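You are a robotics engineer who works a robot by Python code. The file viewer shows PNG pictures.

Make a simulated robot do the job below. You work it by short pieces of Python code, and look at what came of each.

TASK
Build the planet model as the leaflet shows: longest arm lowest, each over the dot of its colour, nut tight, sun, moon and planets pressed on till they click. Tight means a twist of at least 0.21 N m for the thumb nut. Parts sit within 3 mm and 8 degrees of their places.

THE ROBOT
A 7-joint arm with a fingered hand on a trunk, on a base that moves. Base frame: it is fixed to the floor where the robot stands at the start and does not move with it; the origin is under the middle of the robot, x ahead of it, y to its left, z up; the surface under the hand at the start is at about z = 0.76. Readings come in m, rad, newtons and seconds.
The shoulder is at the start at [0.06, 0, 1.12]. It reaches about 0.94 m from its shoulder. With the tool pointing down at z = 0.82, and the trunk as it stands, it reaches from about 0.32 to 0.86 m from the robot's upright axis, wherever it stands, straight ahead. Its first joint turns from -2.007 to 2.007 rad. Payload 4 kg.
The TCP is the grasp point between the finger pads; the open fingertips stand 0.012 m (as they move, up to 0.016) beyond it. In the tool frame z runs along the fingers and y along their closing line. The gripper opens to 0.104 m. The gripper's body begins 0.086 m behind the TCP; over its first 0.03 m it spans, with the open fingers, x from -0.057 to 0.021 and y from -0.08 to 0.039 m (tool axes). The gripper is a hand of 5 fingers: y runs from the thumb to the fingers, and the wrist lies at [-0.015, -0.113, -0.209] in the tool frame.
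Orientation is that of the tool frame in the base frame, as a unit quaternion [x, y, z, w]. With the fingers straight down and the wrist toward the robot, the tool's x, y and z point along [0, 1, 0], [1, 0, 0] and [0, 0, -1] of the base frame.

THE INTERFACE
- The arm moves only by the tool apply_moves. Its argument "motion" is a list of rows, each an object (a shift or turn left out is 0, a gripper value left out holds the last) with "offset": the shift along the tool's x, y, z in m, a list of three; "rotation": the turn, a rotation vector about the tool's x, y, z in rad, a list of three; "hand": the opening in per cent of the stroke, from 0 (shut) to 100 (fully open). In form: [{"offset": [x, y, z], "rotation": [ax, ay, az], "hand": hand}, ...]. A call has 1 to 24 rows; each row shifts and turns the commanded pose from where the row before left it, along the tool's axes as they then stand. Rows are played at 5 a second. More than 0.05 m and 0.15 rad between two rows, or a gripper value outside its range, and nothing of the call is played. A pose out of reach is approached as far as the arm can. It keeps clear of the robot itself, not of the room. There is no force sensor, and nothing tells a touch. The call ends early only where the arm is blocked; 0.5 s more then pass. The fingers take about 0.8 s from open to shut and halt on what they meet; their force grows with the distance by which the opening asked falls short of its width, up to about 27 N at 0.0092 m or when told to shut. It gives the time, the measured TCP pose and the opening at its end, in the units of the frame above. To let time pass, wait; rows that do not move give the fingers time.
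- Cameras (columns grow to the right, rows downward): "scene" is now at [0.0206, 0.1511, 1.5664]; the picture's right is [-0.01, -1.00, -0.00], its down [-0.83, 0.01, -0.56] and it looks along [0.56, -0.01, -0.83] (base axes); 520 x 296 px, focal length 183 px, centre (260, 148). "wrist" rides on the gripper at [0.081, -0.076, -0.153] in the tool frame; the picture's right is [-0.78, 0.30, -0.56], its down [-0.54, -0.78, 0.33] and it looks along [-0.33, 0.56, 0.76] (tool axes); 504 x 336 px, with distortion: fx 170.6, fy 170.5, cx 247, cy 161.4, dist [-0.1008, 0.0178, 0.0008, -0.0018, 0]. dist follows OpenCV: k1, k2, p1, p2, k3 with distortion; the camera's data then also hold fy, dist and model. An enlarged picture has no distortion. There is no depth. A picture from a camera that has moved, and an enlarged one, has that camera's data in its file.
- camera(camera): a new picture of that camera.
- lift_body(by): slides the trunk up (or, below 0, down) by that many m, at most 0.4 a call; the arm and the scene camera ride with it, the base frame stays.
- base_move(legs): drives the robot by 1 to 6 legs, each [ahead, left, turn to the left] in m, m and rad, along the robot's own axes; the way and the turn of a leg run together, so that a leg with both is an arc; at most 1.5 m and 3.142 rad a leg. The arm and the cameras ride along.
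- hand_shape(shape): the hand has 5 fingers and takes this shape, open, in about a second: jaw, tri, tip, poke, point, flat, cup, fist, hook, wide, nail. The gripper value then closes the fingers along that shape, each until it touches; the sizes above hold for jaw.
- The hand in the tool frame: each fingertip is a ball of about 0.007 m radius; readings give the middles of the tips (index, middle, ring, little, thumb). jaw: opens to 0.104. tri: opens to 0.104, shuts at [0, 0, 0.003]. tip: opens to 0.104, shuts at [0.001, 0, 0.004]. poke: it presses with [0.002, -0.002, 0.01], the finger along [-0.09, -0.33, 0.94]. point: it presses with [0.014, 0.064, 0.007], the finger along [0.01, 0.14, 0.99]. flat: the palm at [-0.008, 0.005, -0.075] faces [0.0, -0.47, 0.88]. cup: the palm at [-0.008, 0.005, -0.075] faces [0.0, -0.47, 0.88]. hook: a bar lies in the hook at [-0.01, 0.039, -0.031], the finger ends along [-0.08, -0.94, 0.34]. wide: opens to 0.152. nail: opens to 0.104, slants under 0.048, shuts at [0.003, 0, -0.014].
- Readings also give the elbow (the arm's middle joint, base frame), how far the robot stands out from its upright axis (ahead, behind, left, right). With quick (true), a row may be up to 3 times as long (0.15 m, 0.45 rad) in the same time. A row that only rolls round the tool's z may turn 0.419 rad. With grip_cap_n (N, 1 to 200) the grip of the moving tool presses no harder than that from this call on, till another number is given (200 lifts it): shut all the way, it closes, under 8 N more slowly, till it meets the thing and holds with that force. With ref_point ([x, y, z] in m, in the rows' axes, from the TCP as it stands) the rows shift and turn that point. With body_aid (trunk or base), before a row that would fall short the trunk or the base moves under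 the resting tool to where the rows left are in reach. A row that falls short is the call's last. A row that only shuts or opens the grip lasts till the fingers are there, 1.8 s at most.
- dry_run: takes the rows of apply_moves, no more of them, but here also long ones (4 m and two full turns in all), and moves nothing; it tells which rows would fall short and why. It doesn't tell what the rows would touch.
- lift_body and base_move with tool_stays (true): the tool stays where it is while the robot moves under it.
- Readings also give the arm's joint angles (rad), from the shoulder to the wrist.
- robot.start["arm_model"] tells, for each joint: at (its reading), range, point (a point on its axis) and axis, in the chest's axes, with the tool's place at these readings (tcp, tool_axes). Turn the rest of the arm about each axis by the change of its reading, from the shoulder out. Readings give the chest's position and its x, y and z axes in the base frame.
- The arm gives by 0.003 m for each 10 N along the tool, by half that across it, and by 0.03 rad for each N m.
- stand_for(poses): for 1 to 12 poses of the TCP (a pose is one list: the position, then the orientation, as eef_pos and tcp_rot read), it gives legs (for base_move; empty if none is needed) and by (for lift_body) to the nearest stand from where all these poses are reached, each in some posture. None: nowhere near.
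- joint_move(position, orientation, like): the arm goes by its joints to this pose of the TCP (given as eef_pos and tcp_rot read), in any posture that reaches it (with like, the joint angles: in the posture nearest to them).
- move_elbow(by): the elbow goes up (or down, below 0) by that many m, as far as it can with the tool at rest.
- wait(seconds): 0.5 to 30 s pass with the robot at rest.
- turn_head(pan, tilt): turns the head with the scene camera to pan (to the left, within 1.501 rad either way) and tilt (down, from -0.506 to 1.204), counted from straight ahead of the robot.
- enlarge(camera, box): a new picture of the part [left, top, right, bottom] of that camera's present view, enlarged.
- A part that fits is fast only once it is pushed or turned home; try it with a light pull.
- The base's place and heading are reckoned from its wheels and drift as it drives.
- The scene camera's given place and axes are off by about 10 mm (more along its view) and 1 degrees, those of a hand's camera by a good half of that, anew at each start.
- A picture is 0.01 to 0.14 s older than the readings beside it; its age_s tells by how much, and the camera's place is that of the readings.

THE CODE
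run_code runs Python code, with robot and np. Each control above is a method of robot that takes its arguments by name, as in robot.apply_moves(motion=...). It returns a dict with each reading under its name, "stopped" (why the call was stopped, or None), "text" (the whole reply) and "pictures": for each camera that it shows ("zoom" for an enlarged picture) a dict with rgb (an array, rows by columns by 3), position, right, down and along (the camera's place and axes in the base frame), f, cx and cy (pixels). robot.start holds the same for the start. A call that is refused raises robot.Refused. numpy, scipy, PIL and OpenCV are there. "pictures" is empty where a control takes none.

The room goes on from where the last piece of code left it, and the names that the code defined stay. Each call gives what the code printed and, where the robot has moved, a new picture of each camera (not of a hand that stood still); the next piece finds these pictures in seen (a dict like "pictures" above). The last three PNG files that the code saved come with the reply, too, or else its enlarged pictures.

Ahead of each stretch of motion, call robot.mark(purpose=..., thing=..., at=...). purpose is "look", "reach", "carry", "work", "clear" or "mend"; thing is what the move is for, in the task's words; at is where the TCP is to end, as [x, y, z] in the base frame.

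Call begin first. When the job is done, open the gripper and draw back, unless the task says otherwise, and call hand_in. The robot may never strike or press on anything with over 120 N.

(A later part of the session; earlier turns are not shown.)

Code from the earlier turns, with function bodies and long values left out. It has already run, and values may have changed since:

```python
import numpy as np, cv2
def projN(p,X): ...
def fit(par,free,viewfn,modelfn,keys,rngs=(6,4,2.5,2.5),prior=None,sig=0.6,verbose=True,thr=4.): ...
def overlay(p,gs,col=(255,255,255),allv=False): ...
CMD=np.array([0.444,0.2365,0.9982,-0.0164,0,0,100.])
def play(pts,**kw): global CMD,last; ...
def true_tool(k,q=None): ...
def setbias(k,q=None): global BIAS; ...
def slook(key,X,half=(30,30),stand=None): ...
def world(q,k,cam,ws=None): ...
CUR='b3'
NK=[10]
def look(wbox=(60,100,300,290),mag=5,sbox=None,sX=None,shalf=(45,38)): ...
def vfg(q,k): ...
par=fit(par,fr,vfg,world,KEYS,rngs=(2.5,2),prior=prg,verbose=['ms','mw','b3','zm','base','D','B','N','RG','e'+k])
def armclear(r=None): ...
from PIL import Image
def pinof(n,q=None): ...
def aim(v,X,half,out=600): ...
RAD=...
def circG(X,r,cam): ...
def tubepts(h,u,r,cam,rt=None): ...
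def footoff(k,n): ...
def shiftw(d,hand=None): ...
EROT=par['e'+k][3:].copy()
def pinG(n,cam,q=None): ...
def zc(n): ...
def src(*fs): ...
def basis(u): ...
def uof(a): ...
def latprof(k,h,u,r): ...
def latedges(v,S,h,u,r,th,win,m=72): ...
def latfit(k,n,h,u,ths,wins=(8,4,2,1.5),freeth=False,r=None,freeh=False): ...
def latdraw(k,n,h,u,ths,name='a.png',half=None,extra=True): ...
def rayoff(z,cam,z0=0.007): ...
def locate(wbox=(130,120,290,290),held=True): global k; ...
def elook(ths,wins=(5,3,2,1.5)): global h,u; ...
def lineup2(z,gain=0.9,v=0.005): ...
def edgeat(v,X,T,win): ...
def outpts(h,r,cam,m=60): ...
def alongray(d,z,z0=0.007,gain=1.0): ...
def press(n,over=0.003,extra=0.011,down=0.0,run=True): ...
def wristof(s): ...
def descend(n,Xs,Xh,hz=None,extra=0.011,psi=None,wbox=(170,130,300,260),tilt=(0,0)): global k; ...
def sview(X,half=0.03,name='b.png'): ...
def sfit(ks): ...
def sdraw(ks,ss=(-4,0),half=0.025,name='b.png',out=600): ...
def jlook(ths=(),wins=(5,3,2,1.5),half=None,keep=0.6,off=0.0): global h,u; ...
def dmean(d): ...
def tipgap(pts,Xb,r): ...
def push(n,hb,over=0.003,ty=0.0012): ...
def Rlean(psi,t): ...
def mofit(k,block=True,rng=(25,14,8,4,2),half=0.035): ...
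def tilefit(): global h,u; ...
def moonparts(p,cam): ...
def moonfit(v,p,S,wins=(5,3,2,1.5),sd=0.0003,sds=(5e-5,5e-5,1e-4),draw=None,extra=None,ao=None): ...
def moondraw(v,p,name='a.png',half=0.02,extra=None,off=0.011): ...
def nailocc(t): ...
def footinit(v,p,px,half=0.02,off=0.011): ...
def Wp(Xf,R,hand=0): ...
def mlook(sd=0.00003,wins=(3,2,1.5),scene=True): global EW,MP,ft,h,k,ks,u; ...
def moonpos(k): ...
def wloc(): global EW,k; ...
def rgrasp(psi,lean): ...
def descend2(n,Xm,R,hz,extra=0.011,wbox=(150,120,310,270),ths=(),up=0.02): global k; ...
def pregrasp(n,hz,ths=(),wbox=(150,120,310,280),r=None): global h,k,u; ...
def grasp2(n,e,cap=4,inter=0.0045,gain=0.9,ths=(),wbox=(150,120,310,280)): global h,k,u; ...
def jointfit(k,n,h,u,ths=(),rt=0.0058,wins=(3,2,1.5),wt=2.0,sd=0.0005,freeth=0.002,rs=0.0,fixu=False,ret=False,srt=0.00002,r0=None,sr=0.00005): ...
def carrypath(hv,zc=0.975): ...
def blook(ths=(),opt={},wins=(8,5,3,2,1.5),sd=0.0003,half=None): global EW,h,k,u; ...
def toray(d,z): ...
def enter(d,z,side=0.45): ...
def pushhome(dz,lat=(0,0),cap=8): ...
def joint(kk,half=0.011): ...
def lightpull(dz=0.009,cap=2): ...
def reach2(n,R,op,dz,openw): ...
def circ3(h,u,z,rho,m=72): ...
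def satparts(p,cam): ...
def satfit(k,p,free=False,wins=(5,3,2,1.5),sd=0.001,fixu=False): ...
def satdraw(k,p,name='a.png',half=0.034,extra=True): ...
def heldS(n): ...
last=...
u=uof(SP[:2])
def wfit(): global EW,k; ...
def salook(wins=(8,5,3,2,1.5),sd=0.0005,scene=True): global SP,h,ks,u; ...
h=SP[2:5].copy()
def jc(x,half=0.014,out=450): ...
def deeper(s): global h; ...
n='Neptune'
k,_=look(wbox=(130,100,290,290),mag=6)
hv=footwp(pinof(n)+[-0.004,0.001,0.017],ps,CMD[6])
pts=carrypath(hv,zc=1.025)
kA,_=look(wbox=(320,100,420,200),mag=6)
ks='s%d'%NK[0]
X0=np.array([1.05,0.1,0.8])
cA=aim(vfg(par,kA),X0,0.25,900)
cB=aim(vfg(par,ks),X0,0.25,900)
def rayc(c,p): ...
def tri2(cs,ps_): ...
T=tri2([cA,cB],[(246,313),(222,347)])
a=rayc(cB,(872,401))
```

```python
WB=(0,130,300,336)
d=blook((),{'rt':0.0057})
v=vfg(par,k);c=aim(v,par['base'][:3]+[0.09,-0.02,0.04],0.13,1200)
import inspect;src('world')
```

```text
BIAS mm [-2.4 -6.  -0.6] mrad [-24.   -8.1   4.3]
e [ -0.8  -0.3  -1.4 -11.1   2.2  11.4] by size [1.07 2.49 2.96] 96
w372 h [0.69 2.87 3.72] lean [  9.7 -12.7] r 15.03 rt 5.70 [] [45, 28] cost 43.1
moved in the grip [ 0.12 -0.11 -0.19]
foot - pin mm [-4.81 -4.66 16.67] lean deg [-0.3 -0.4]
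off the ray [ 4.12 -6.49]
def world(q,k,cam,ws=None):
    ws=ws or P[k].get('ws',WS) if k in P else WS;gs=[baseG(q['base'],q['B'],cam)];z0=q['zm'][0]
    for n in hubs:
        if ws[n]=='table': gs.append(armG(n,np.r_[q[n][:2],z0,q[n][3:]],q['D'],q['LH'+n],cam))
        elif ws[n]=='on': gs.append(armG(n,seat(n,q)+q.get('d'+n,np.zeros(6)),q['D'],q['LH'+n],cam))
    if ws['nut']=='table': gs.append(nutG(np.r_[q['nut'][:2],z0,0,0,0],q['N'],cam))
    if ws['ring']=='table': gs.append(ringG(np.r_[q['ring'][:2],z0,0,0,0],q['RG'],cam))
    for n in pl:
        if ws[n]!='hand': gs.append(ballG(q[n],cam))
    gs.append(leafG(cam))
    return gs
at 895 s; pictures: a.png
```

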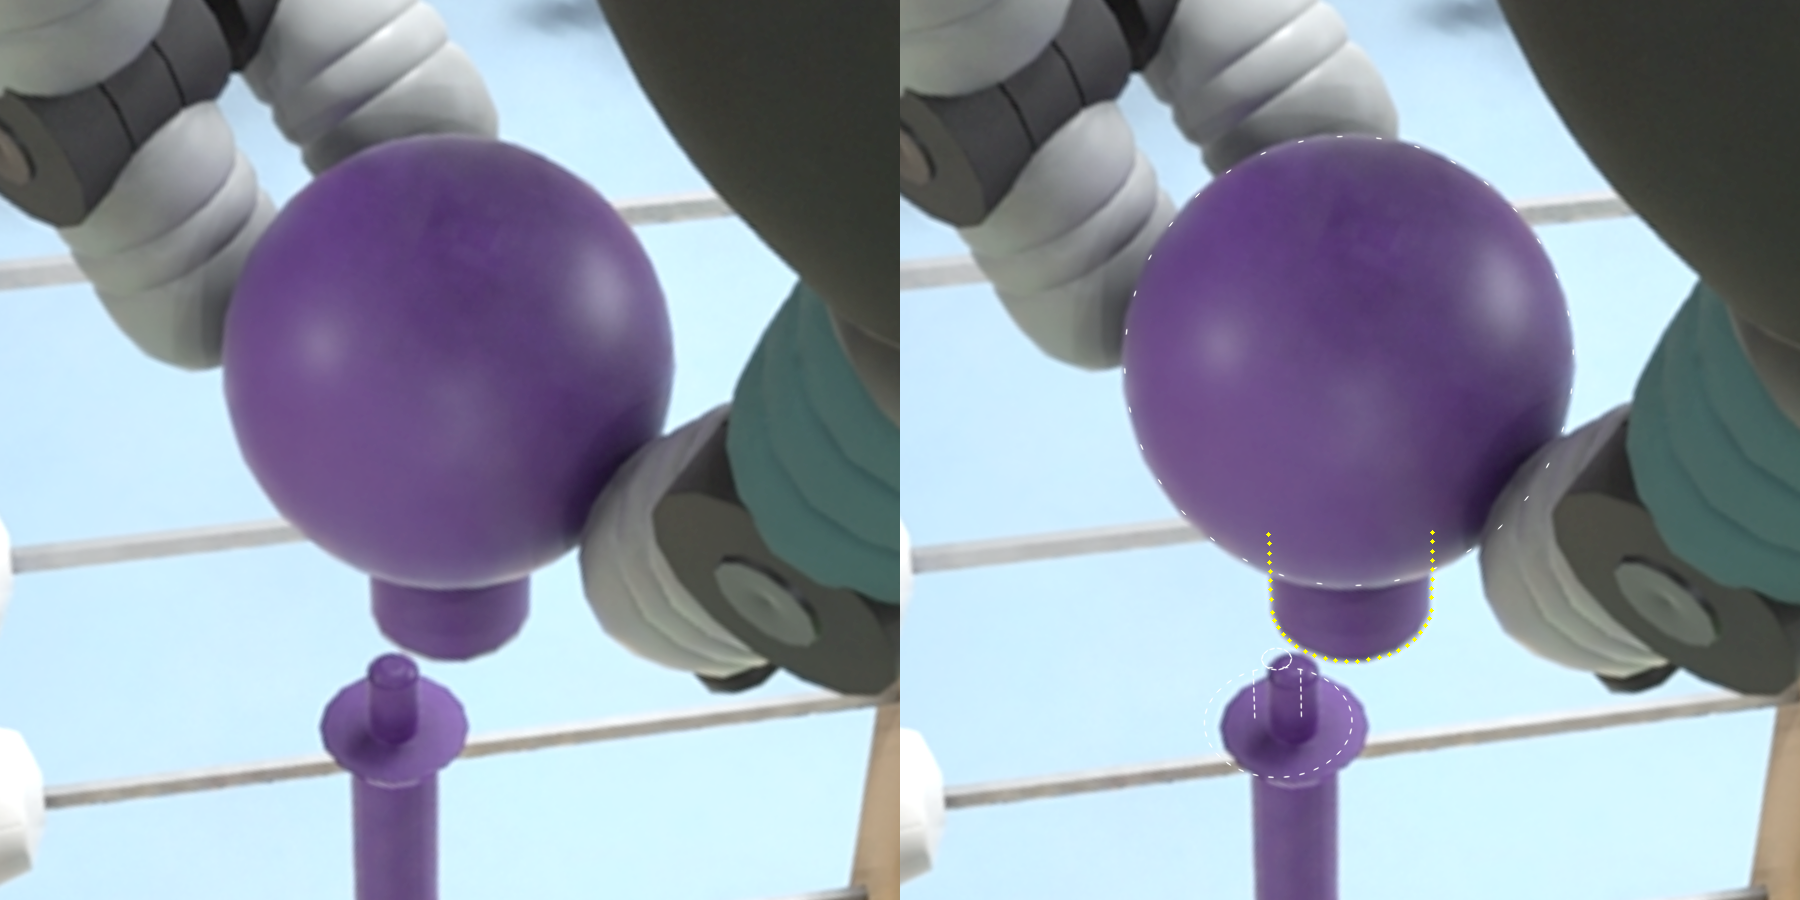

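```python
NK[0]+=1;ks='s%d'%NK[0];slook(ks,par['base'][:3]+[0.04,0,0.09],(45,42),CUR);sfit(ks)
e0=np.r_[0,0,0,EROT];es=par['e'+ks].copy();d0=par['dpurple'].copy()
def pri(q): return np.r_[(q['e'+k]-e0)/np.array([.003]*3+[.005]*3),(q['e'+ks]-es)/0.004,(q['dpurple']-d0)/np.array([.0002,.0002,.0002,.01,.0001,.0001])]
q=fit(par,{'e'+k:0.02,'e'+ks:0.02,'dpurple':0.02},vfg,world,[k,ks],rngs=(8,5,3,2),verbose=False,prior=pri,thr=3)
print(np.round(q['dpurple']*1e3,2),np.round(q['e'+k]*1e3,1),np.round(q['e'+ks]*1e3,1));par.update(q);setbias(k);EW=par['e'+k].copy();d=footoff(k,n)
Is=[]
for kk_ in (k,ks):
    c=aim(vfg(par,kk_),pinof(n)+[0,0,0.006],0.02,800);c['rgb']=np.clip((c['rgb']/255)**0.75*255*1.15,0,255).astype(np.uint8);X,R=true_tool(k)
    I=overlay(c,[circG(X+R@h,RAD[n],c['position'])]+pinG(n,c['position']),allv=True).copy()
    for p in projN(c,tubepts(X+R@h,R@u,RAD[n],c['position'])[0]): cv2.circle(I,(int(p[0]),int(p[1])),2,(255,255,0),-1)
    Is.append(I)
Image.fromarray(np.hstack(Is)).save('a.png')
```

```text
[-6.5  1.6 -0.9 -0.9  7.6  8.4]
[-0.25 -0.32 -0.2  -3.85  0.01  0.  ] [ -0.8  -0.4  -1.4 -11.7   2.5  11.2] [-8.8  1.4 -0.8 -1.2  9.9  9.8]
BIAS mm [-2.4 -6.1 -0.6] mrad [-24.4  -8.9   4.4]
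foot - pin mm [-4.54 -3.62 16.92] lean deg [-0.3 -0.4]
at 895 s; pictures: a.png
```

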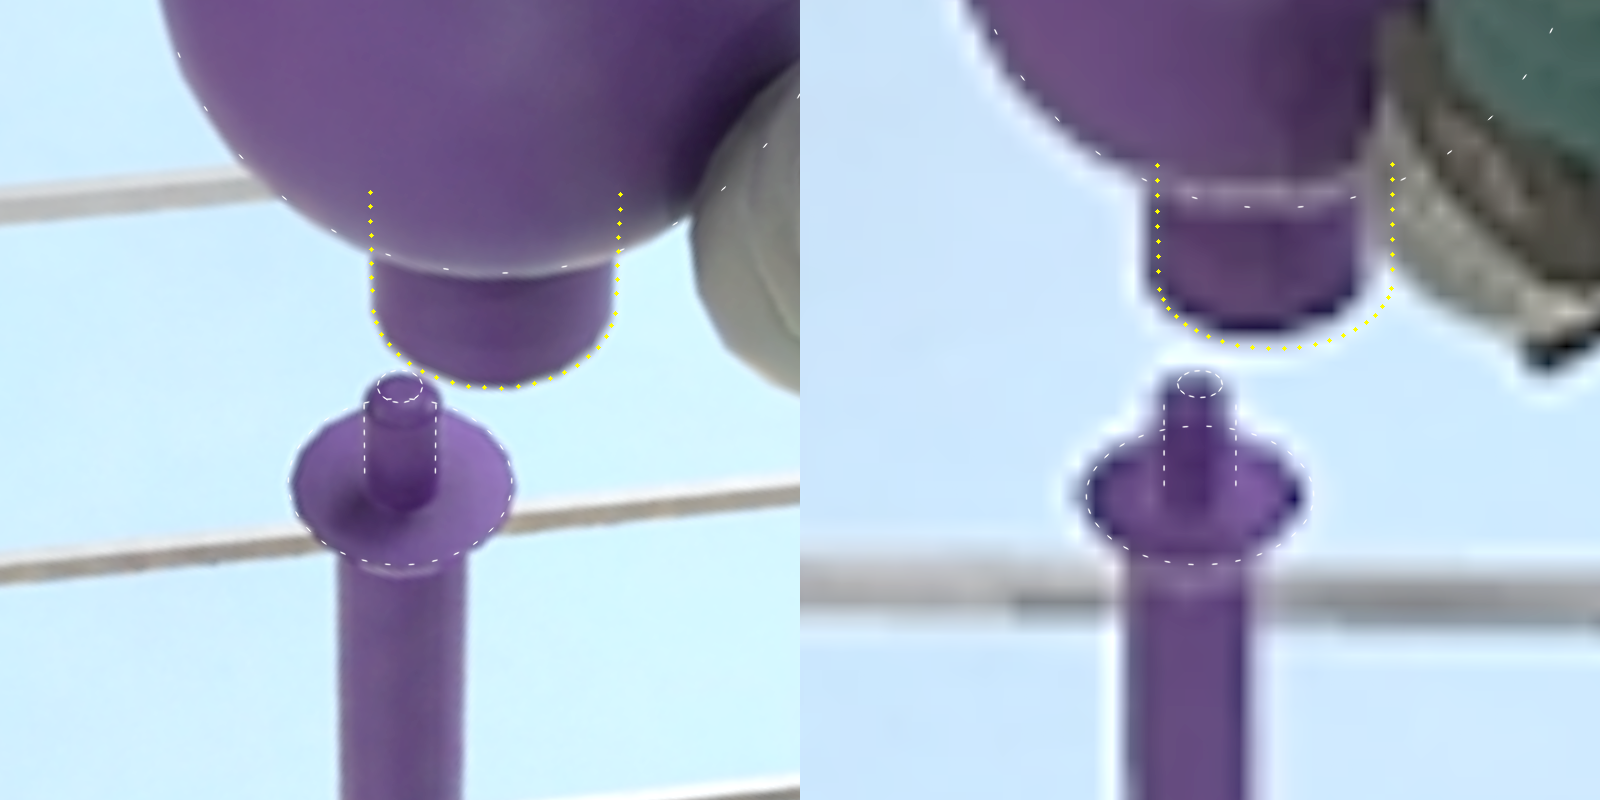

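```python
deeper(-2.3);d=footoff(k,n);print(np.round(h*1e3,2))
toray(d,0.009)
d=blook((),{'rt':0.0057},sd=0.00005)
def two(half=0.02):
    global ks
    NK[0]+=1;ks='s%d'%NK[0];slook(ks,par['base'][:3]+[0.04,0,0.09],(45,42),CUR);sfit(ks);Is=[]
    for kk_ in (k,ks):
        c=aim(vfg(par,kk_),pinof(n)+[0,0,0.006],half,800);c['rgb']=np.clip((c['rgb']/255)**0.75*255*1.15,0,255).astype(np.uint8);X,R=true_tool(k)
        I=overlay(c,[circG(X+R@h,RAD[n],c['position'])]+pinG(n,c['position']),allv=True).copy()
        for p in projN(c,tubepts(X+R@h,R@u,RAD[n],c['position'])[0]): cv2.circle(I,(int(p[0]),int(p[1])),2,(255,255,0),-1)
        Is.append(I)
    Image.fromarray(np.hstack(Is)).save('b.png')
two()
```

```text
foot - pin mm [-6.23 -3.2  18.42] lean deg [-0.3 -0.4]
[1.59 1.97 1.81]
t 896.3 rows 3 meas-cmd mm [-1.5 -4.1 -1.3] mrad [-10.  -1.   3.] w 0.0265 q [0.197, 1.29, 0.899, 0.824, -0.998, 0.442, -0.084] ["joints allow a turn about the tool's z of: [1.571, -0.524]"] 
BIAS mm [-2.9 -5.4 -1.9] mrad [-25.    0.1   5.7]
e [  0.4   0.1  -1.3 -10.6   1.1  11.5] by size [1.11 2.46 2.84] 100
w374 h [1.58 1.99 1.8 ] lean [  9.2 -12.8] r 14.88 rt 5.67 [] [45, 27] cost 55.0
moved in the grip [-0.01  0.03 -0.01]
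foot - pin mm [-2.32  1.07  7.74] lean deg [-0.2 -0.4]
off the ray [-1.61  0.9 ]
[-8.   0.6 -1.4 -2.   9.   9.8]
at 896 s; pictures: scene, wrist, a.png, b.png
```

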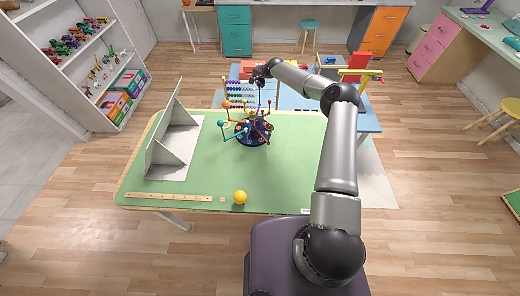

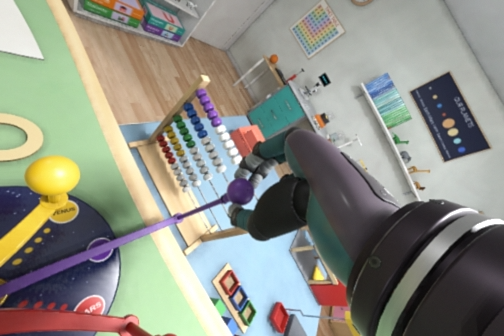

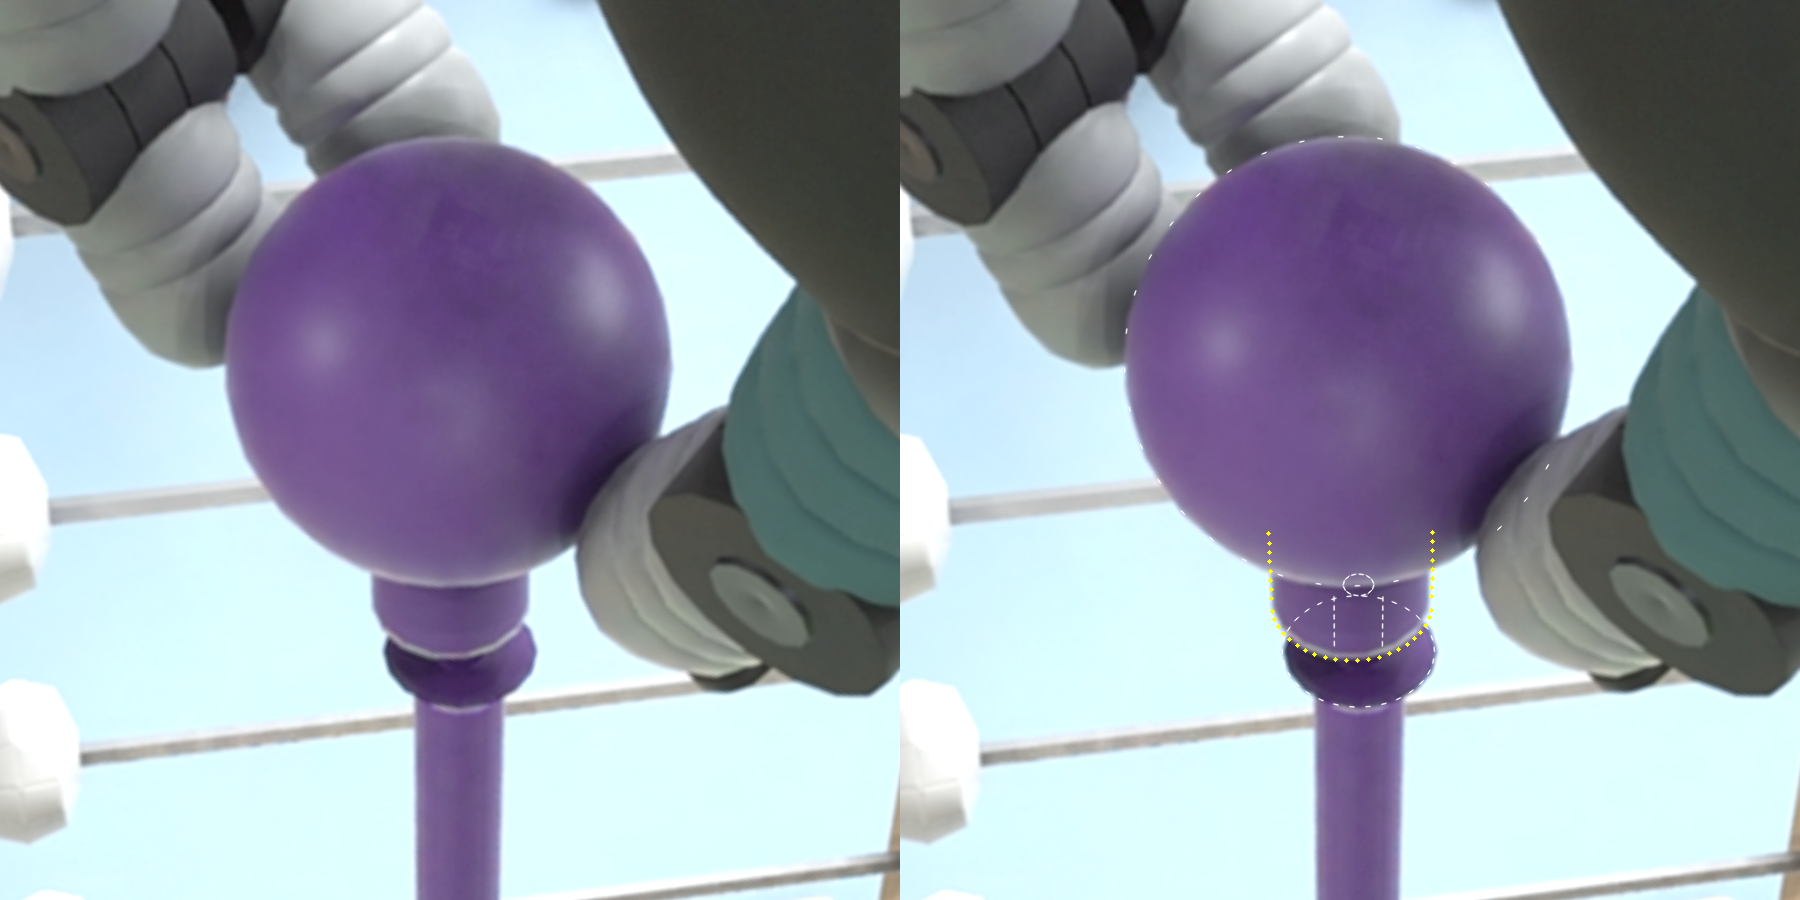

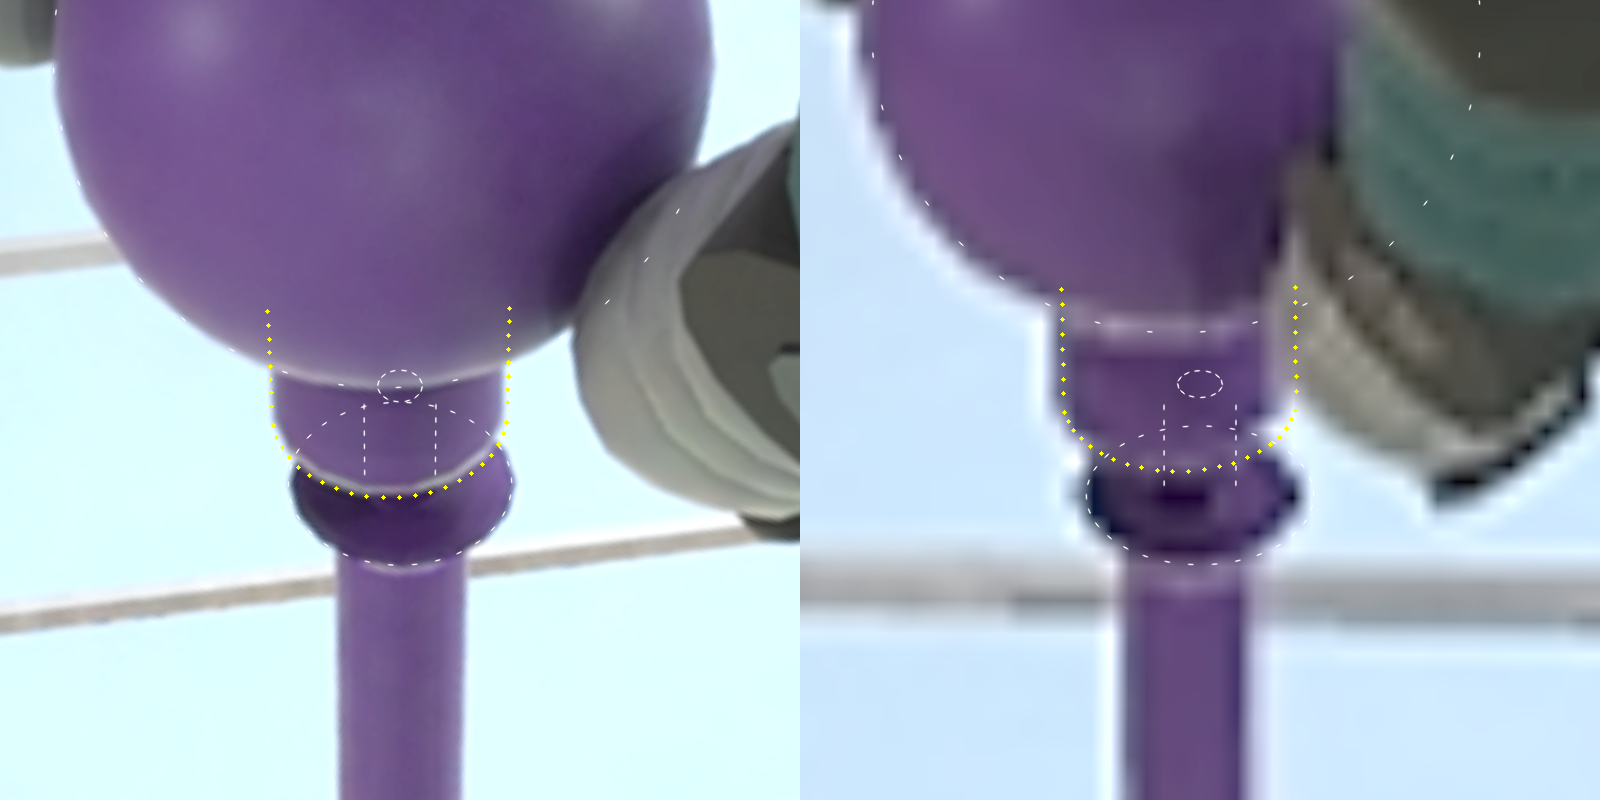

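```python
deeper(-0.4);d=footoff(k,n);toray(d,0.008)
d=blook((),{'rt':0.0057},sd=0.00005);two()
```

```text
foot - pin mm [-2.61  1.14  8.  ] lean deg [-0.2 -0.4]
t 897.0 rows 3 meas-cmd mm [-0.1 -2.  -1.9] mrad [-10.  -0.   5.] w 0.0265 q [0.197, 1.293, 0.902, 0.815, -0.997, 0.445, -0.093] ["joints allow a turn about the tool's z of: [1.571, -0.524]"] 
BIAS mm [-3.5 -4.8 -1.9] mrad [-24.8   0.4   5.8]
e [ -0.1   0.4  -0.5 -10.4   1.3  13.6] by size [1.1  2.45 2.91] 102
w376 h [1.74 1.82 1.5 ] lean [  9.8 -12.8] r 14.85 rt 5.67 [] [45, 27] cost 64.6
moved in the grip [ 0.   -0.02  0.03]
foot - pin mm [-1.63  1.03  7.94] lean deg [-0.5  0.2]
off the ray [-0.74  0.82]
[-8.4  0.9 -1.1 -1.8  9.4 10.1]
at 897 s; pictures: scene, wrist, a.png, b.png
```

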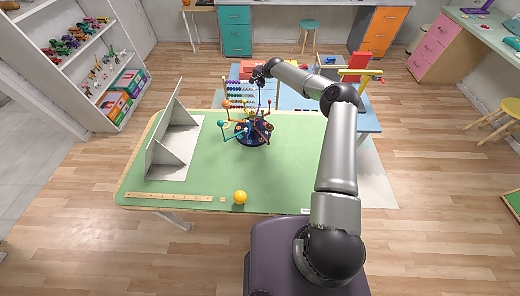

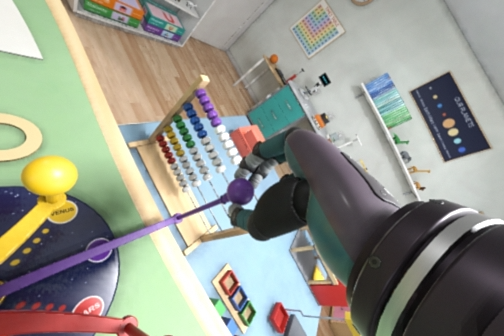

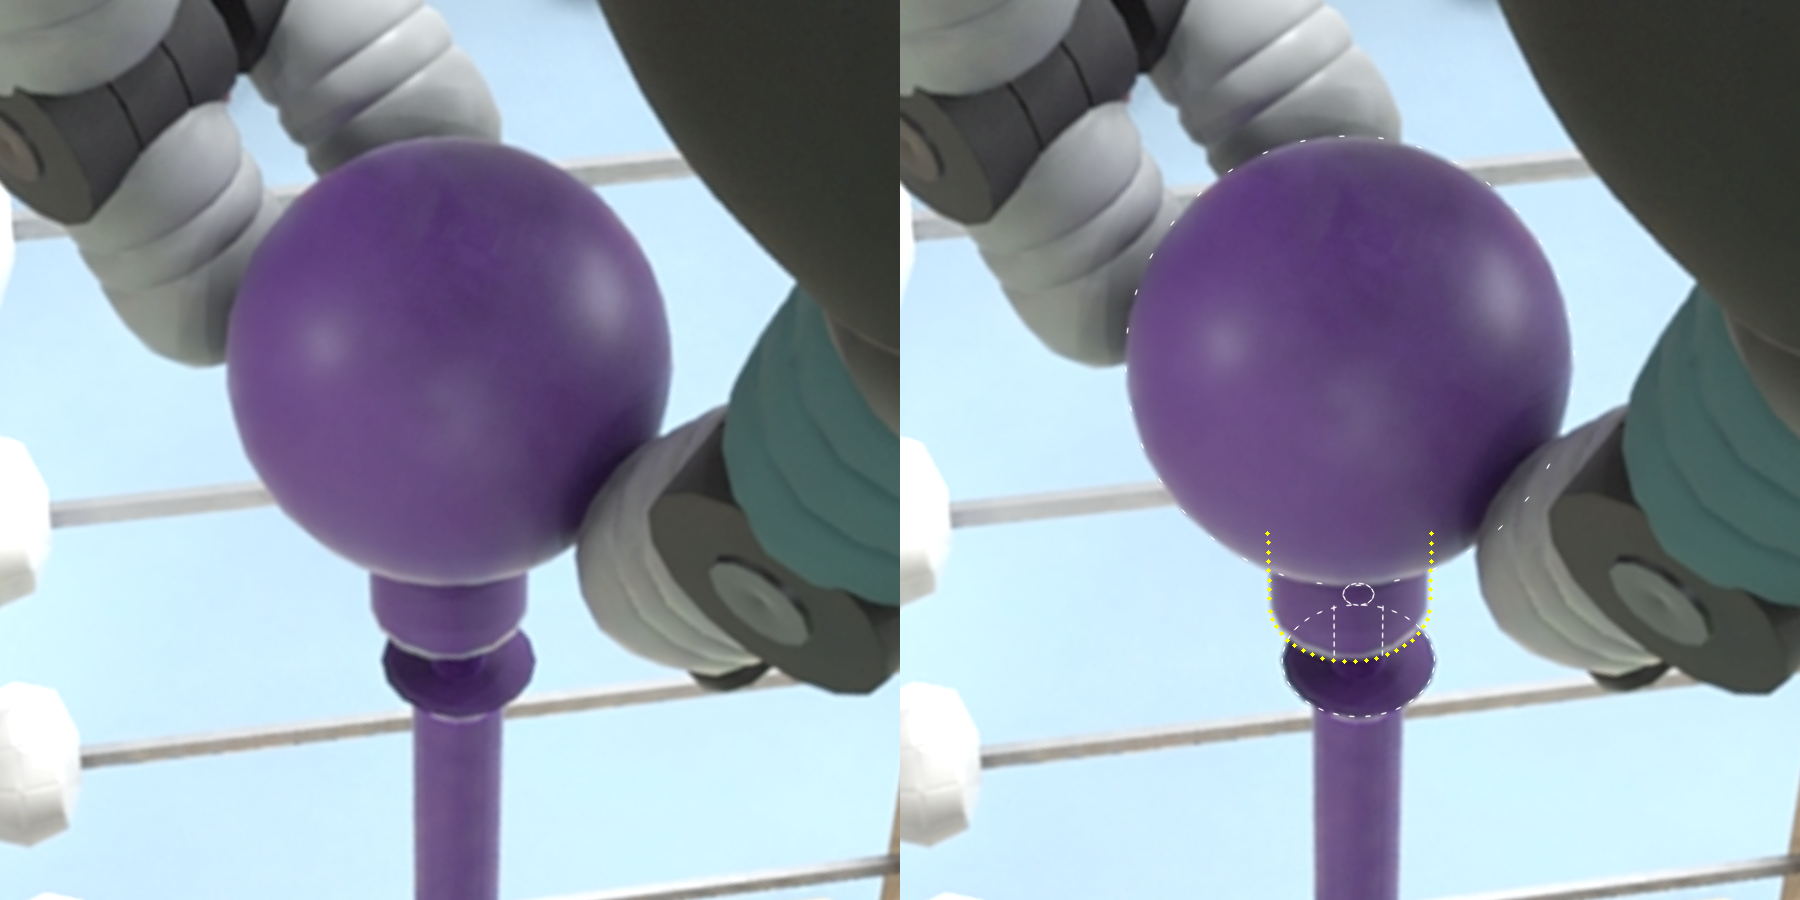

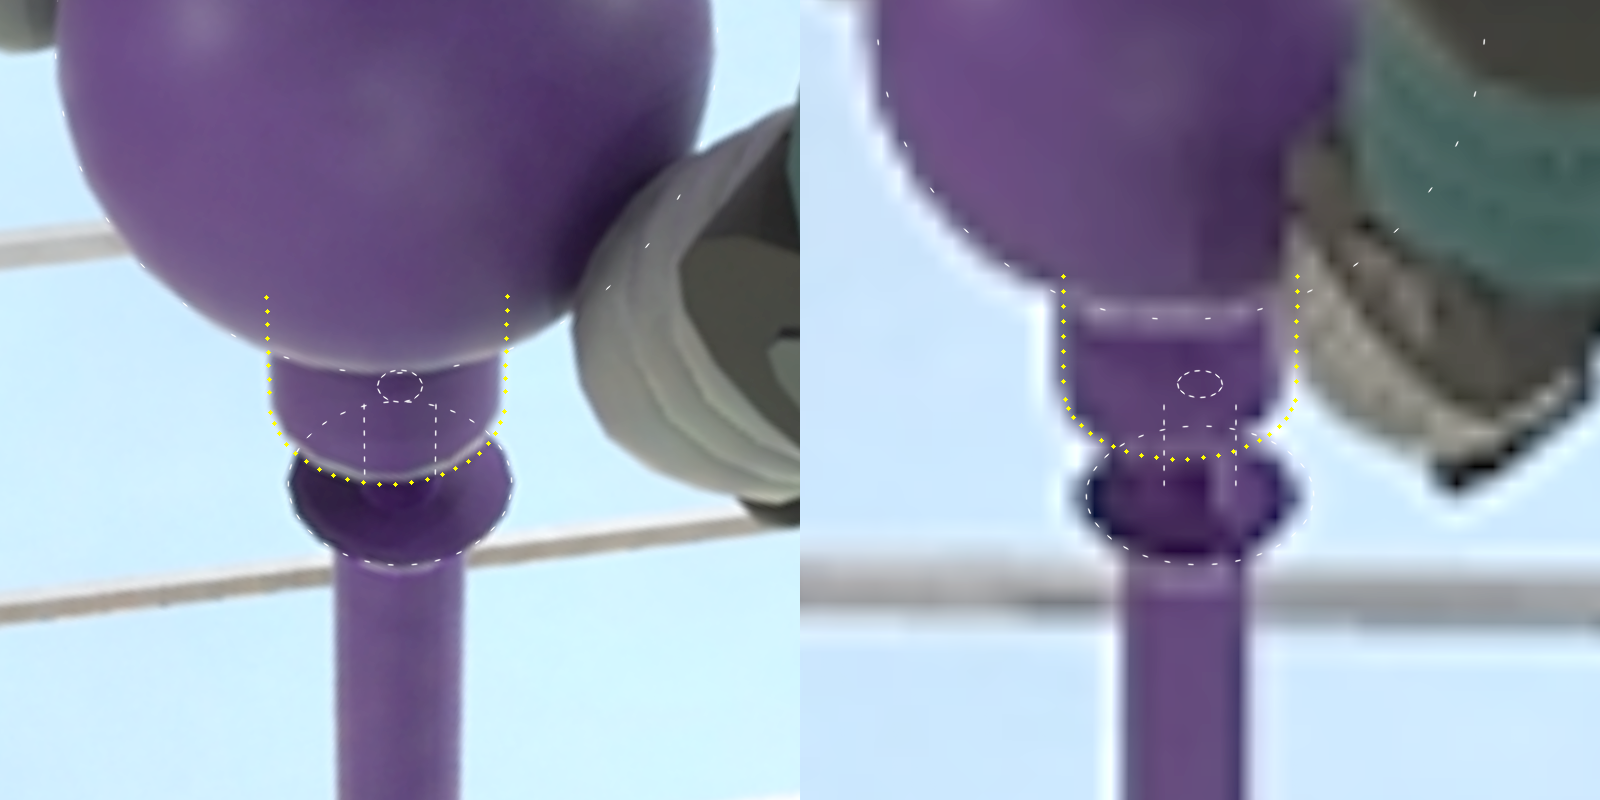

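```python
tg=[np.r_[-0.0005,0.0001,0.0079],np.r_[0,-0.0001,0.0072],np.r_[0.0002,-0.0001,0.0056]]
play(np.vstack([CMD]+[shiftw(t-d) for t in tg]))
d=blook((),{'rt':0.0057},sd=0.00005);two()
```

```text
t 897.9 rows 3 meas-cmd mm [-0.4 -2.6 -1.2] mrad [-10.   1.   7.] w 0.0265 q [0.195, 1.302, 0.906, 0.805, -0.993, 0.447, -0.103] ["joints allow a turn about the tool's z of: [1.571, -0.524]"] 
BIAS mm [-3.8 -5.  -1.6] mrad [-24.8  -0.1   6. ]
e [  0.1   0.4  -0.7 -10.1   1.6  12.4] by size [1.12 2.37 2.69] 100
w378 h [1.67 1.82 1.48] lean [ 11.8 -13.5] r 14.87 rt 5.66 [] [45, 27] cost 55.1
moved in the grip [-0.06 -0.   -0.01]
foot - pin mm [-0.78  0.22  5.96] lean deg [-2.1  1.5]
off the ray [-1.76  0.45]
[-8.4  0.3 -1.4 -2.4  9.3 10. ]
at 898 s; pictures: scene, wrist, a.png, b.png
```

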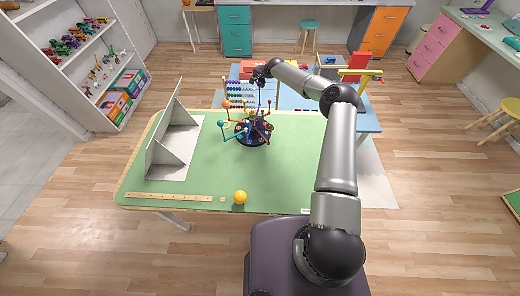

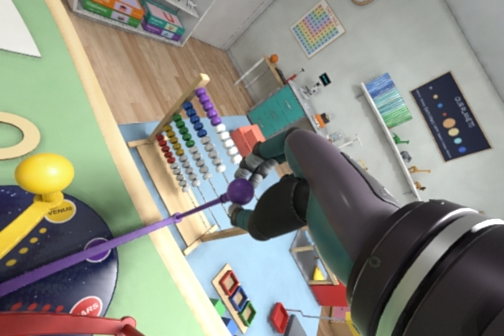

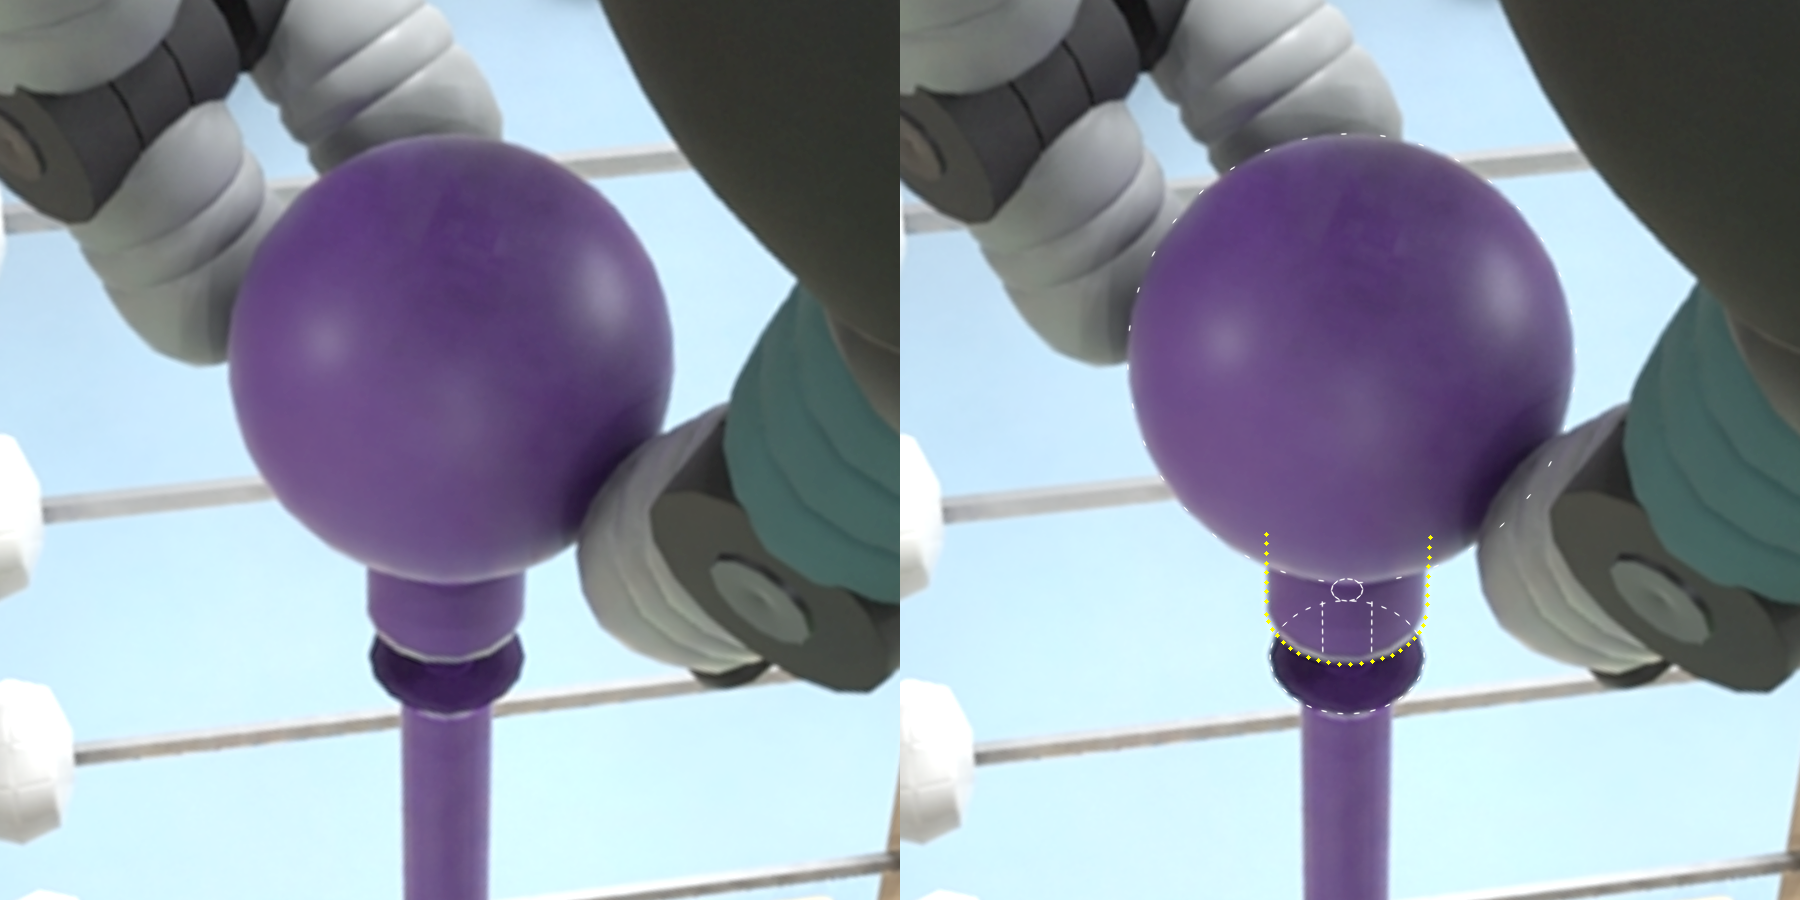

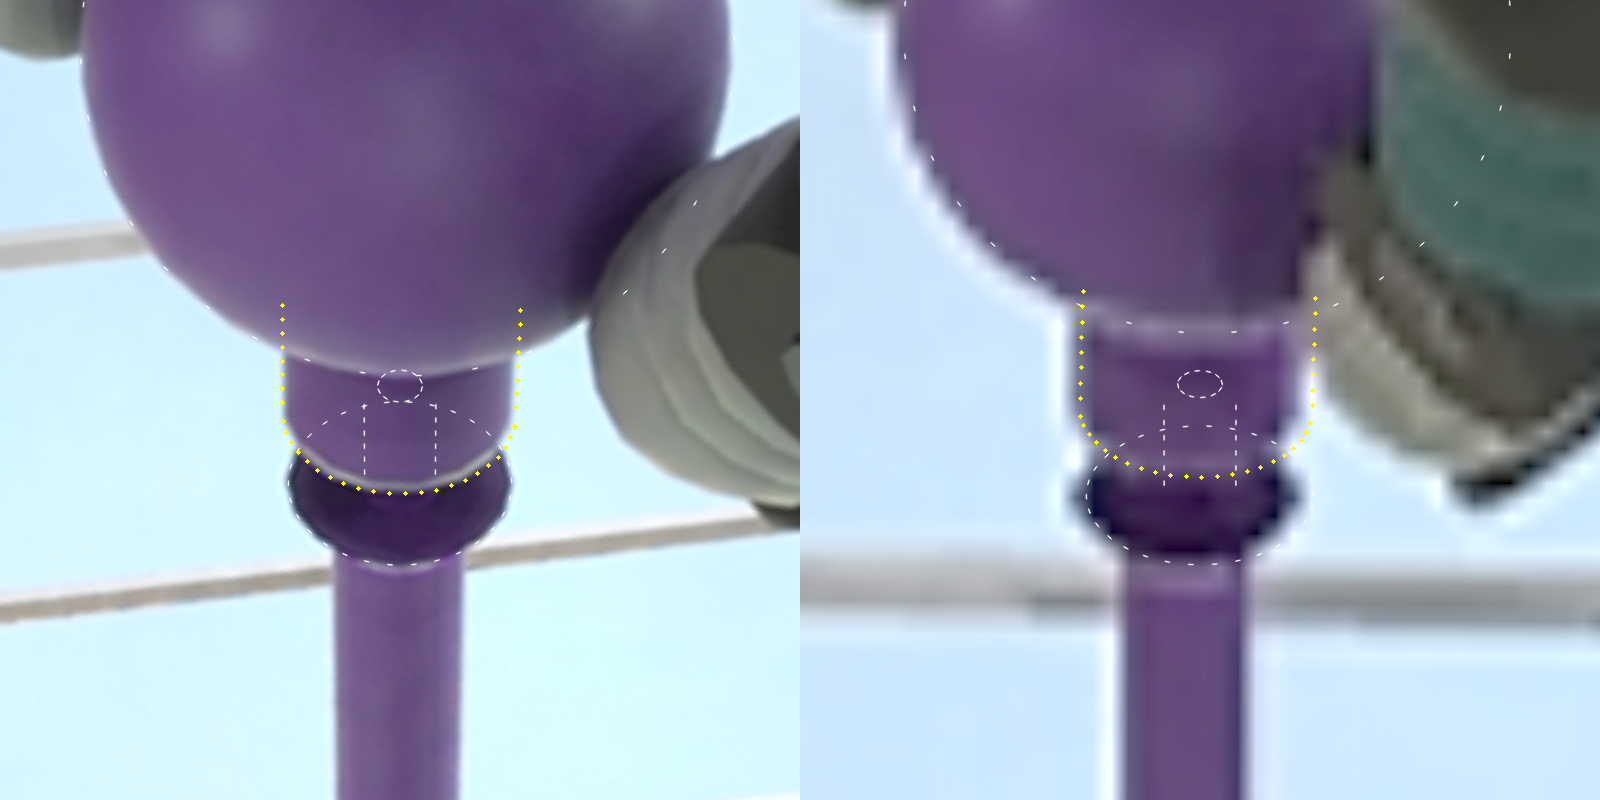

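```python
deeper(1.0);d=footoff(k,n);k0=k
robot.mark(purpose='work',thing='Neptune',at=[float(x) for x in CMD[:3]-[0,0,0.0053]])
pushhome(0.0053+0.0048,(-0.0009,0.0005),cap=8);print(last['fingertips'])
d=blook((),{'rt':0.0057})
Image.fromarray(np.hstack([joint(k0),joint(k)])).save('b.png')
```

```text
foot - pin mm [-0.04  0.05  5.31] lean deg [-2.1  1.5]
t 898.9 rows 4 meas-cmd mm [ 1.  -3.   3.1] mrad [-10.   1.   2.] w 0.026 q [0.192, 1.314, 0.899, 0.803, -0.995, 0.433, -0.101] ["joints allow a turn about the tool's z of: [0.0, -0.524]"] 
[[0.0095, 0.0192, 0.0032], [-0.0085, 0.0174, 0.0021], [-0.0252, -0.0052, -0.0655], [-0.036, -0.005, -0.0701], [0.0003, -0.0184, 0.0021]]
BIAS mm [-3.3 -5.6  1.7] mrad [-28.1   1.8   1.6]
e [ 0.5  0.3 -2.4 -9.   1.3 14.6] by size [1.12 2.41 0.41] 97
w380 h [1.04 2.52 0.53] lean [ 10.1 -12.8] r 14.98 rt 5.71 [] [42, 28] cost 44.2
moved in the grip [-0.25  0.31 -1.78]
foot - pin mm [ 0.17 -0.45  0.33] lean deg [-0.5  0.5]
off the ray [-6.57  1.12]
at 899 s; pictures: scene, wrist, a.png, b.png
```

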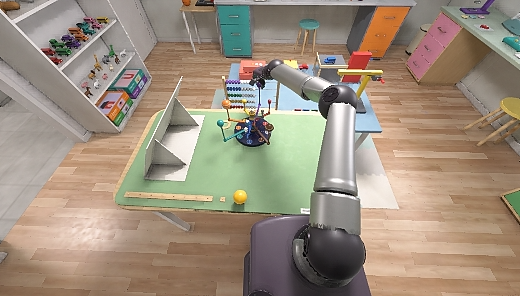

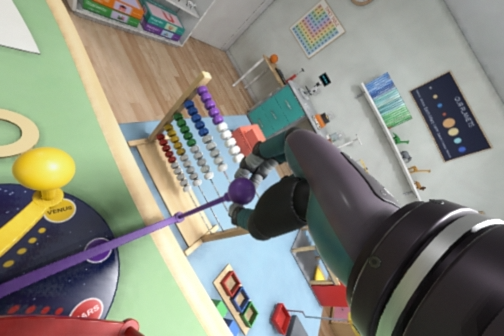

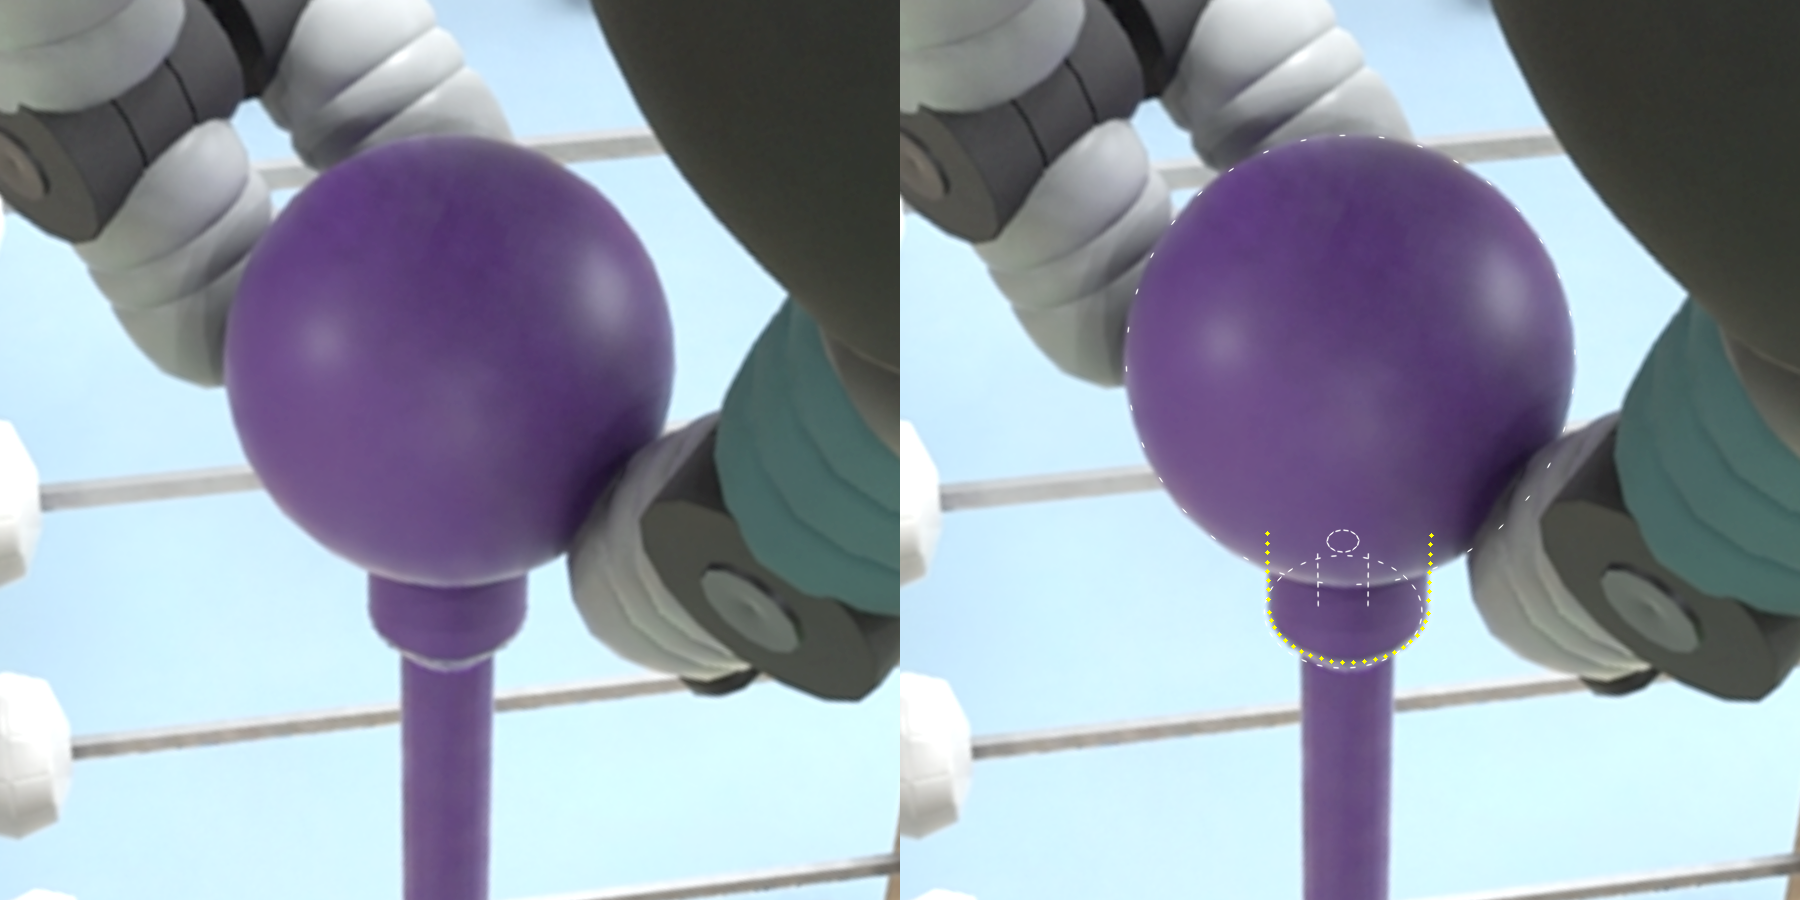

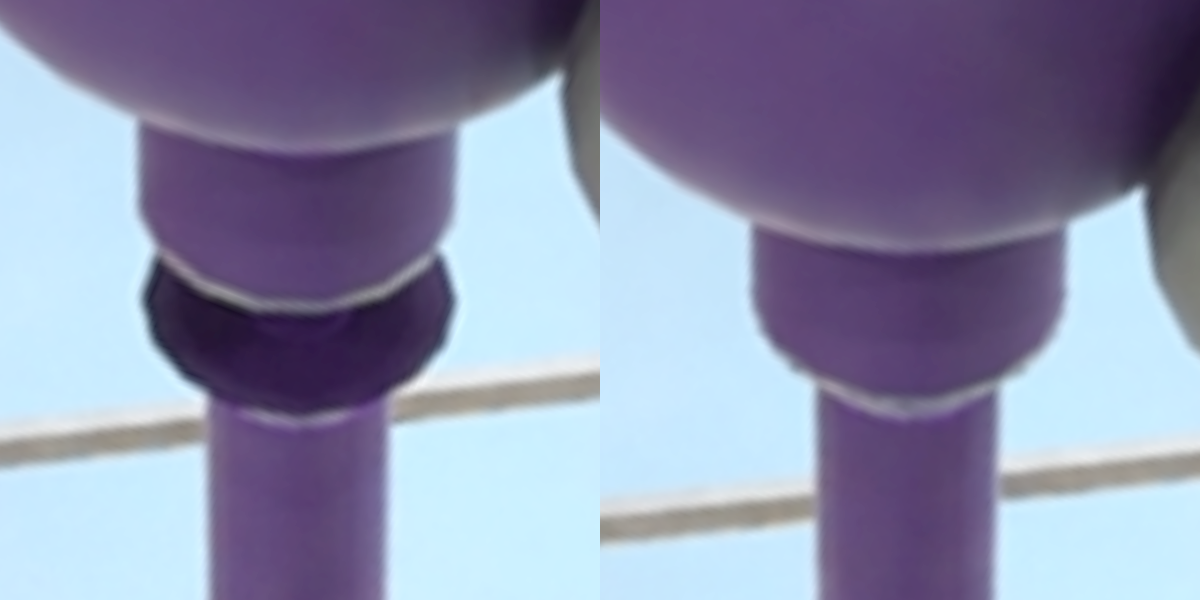

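```python
lightpull(0.0088,cap=1.5);print(last['fingertips'])
k0=k;d=blook((),{'rt':0.0057})
Image.fromarray(np.hstack([joint(k0),joint(k)])).save('b.png')
```

```text
t 900.7 rows 4 meas-cmd mm [ 0.7 -2.4 -4.3] mrad [-10.  -0.   5.] w 0.0229 q [0.195, 1.302, 0.895, 0.81, -0.991, 0.438, -0.098] ["joints allow a turn about the tool's z of: [0.0, -0.524]"] 
[[0.0086, 0.0203, 0.0036], [-0.0088, 0.0192, 0.0034], [-0.0254, -0.0062, -0.0594], [-0.0357, -0.0087, -0.0654], [0.0002, -0.0205, 0.0029]]
BIAS mm [-3.5 -5.4 -4. ] mrad [-26.2  -1.1   5.6]
e [ -0.2   0.6  -1.3 -11.8   1.5  11.4] by size [1.69 1.92 3.79] 99
w381 h [1.76 1.87 3.59] lean [  9.8 -12.4] r 14.96 rt 5.70 [] [45, 28] cost 42.1
moved in the grip [ 0.72 -0.65  3.05]
foot - pin mm [ 0.07 -0.11  0.24] lean deg [-0.2  0.3]
off the ray [-6.57  1.46]
at 901 s; pictures: scene, wrist, a.png, b.png
```

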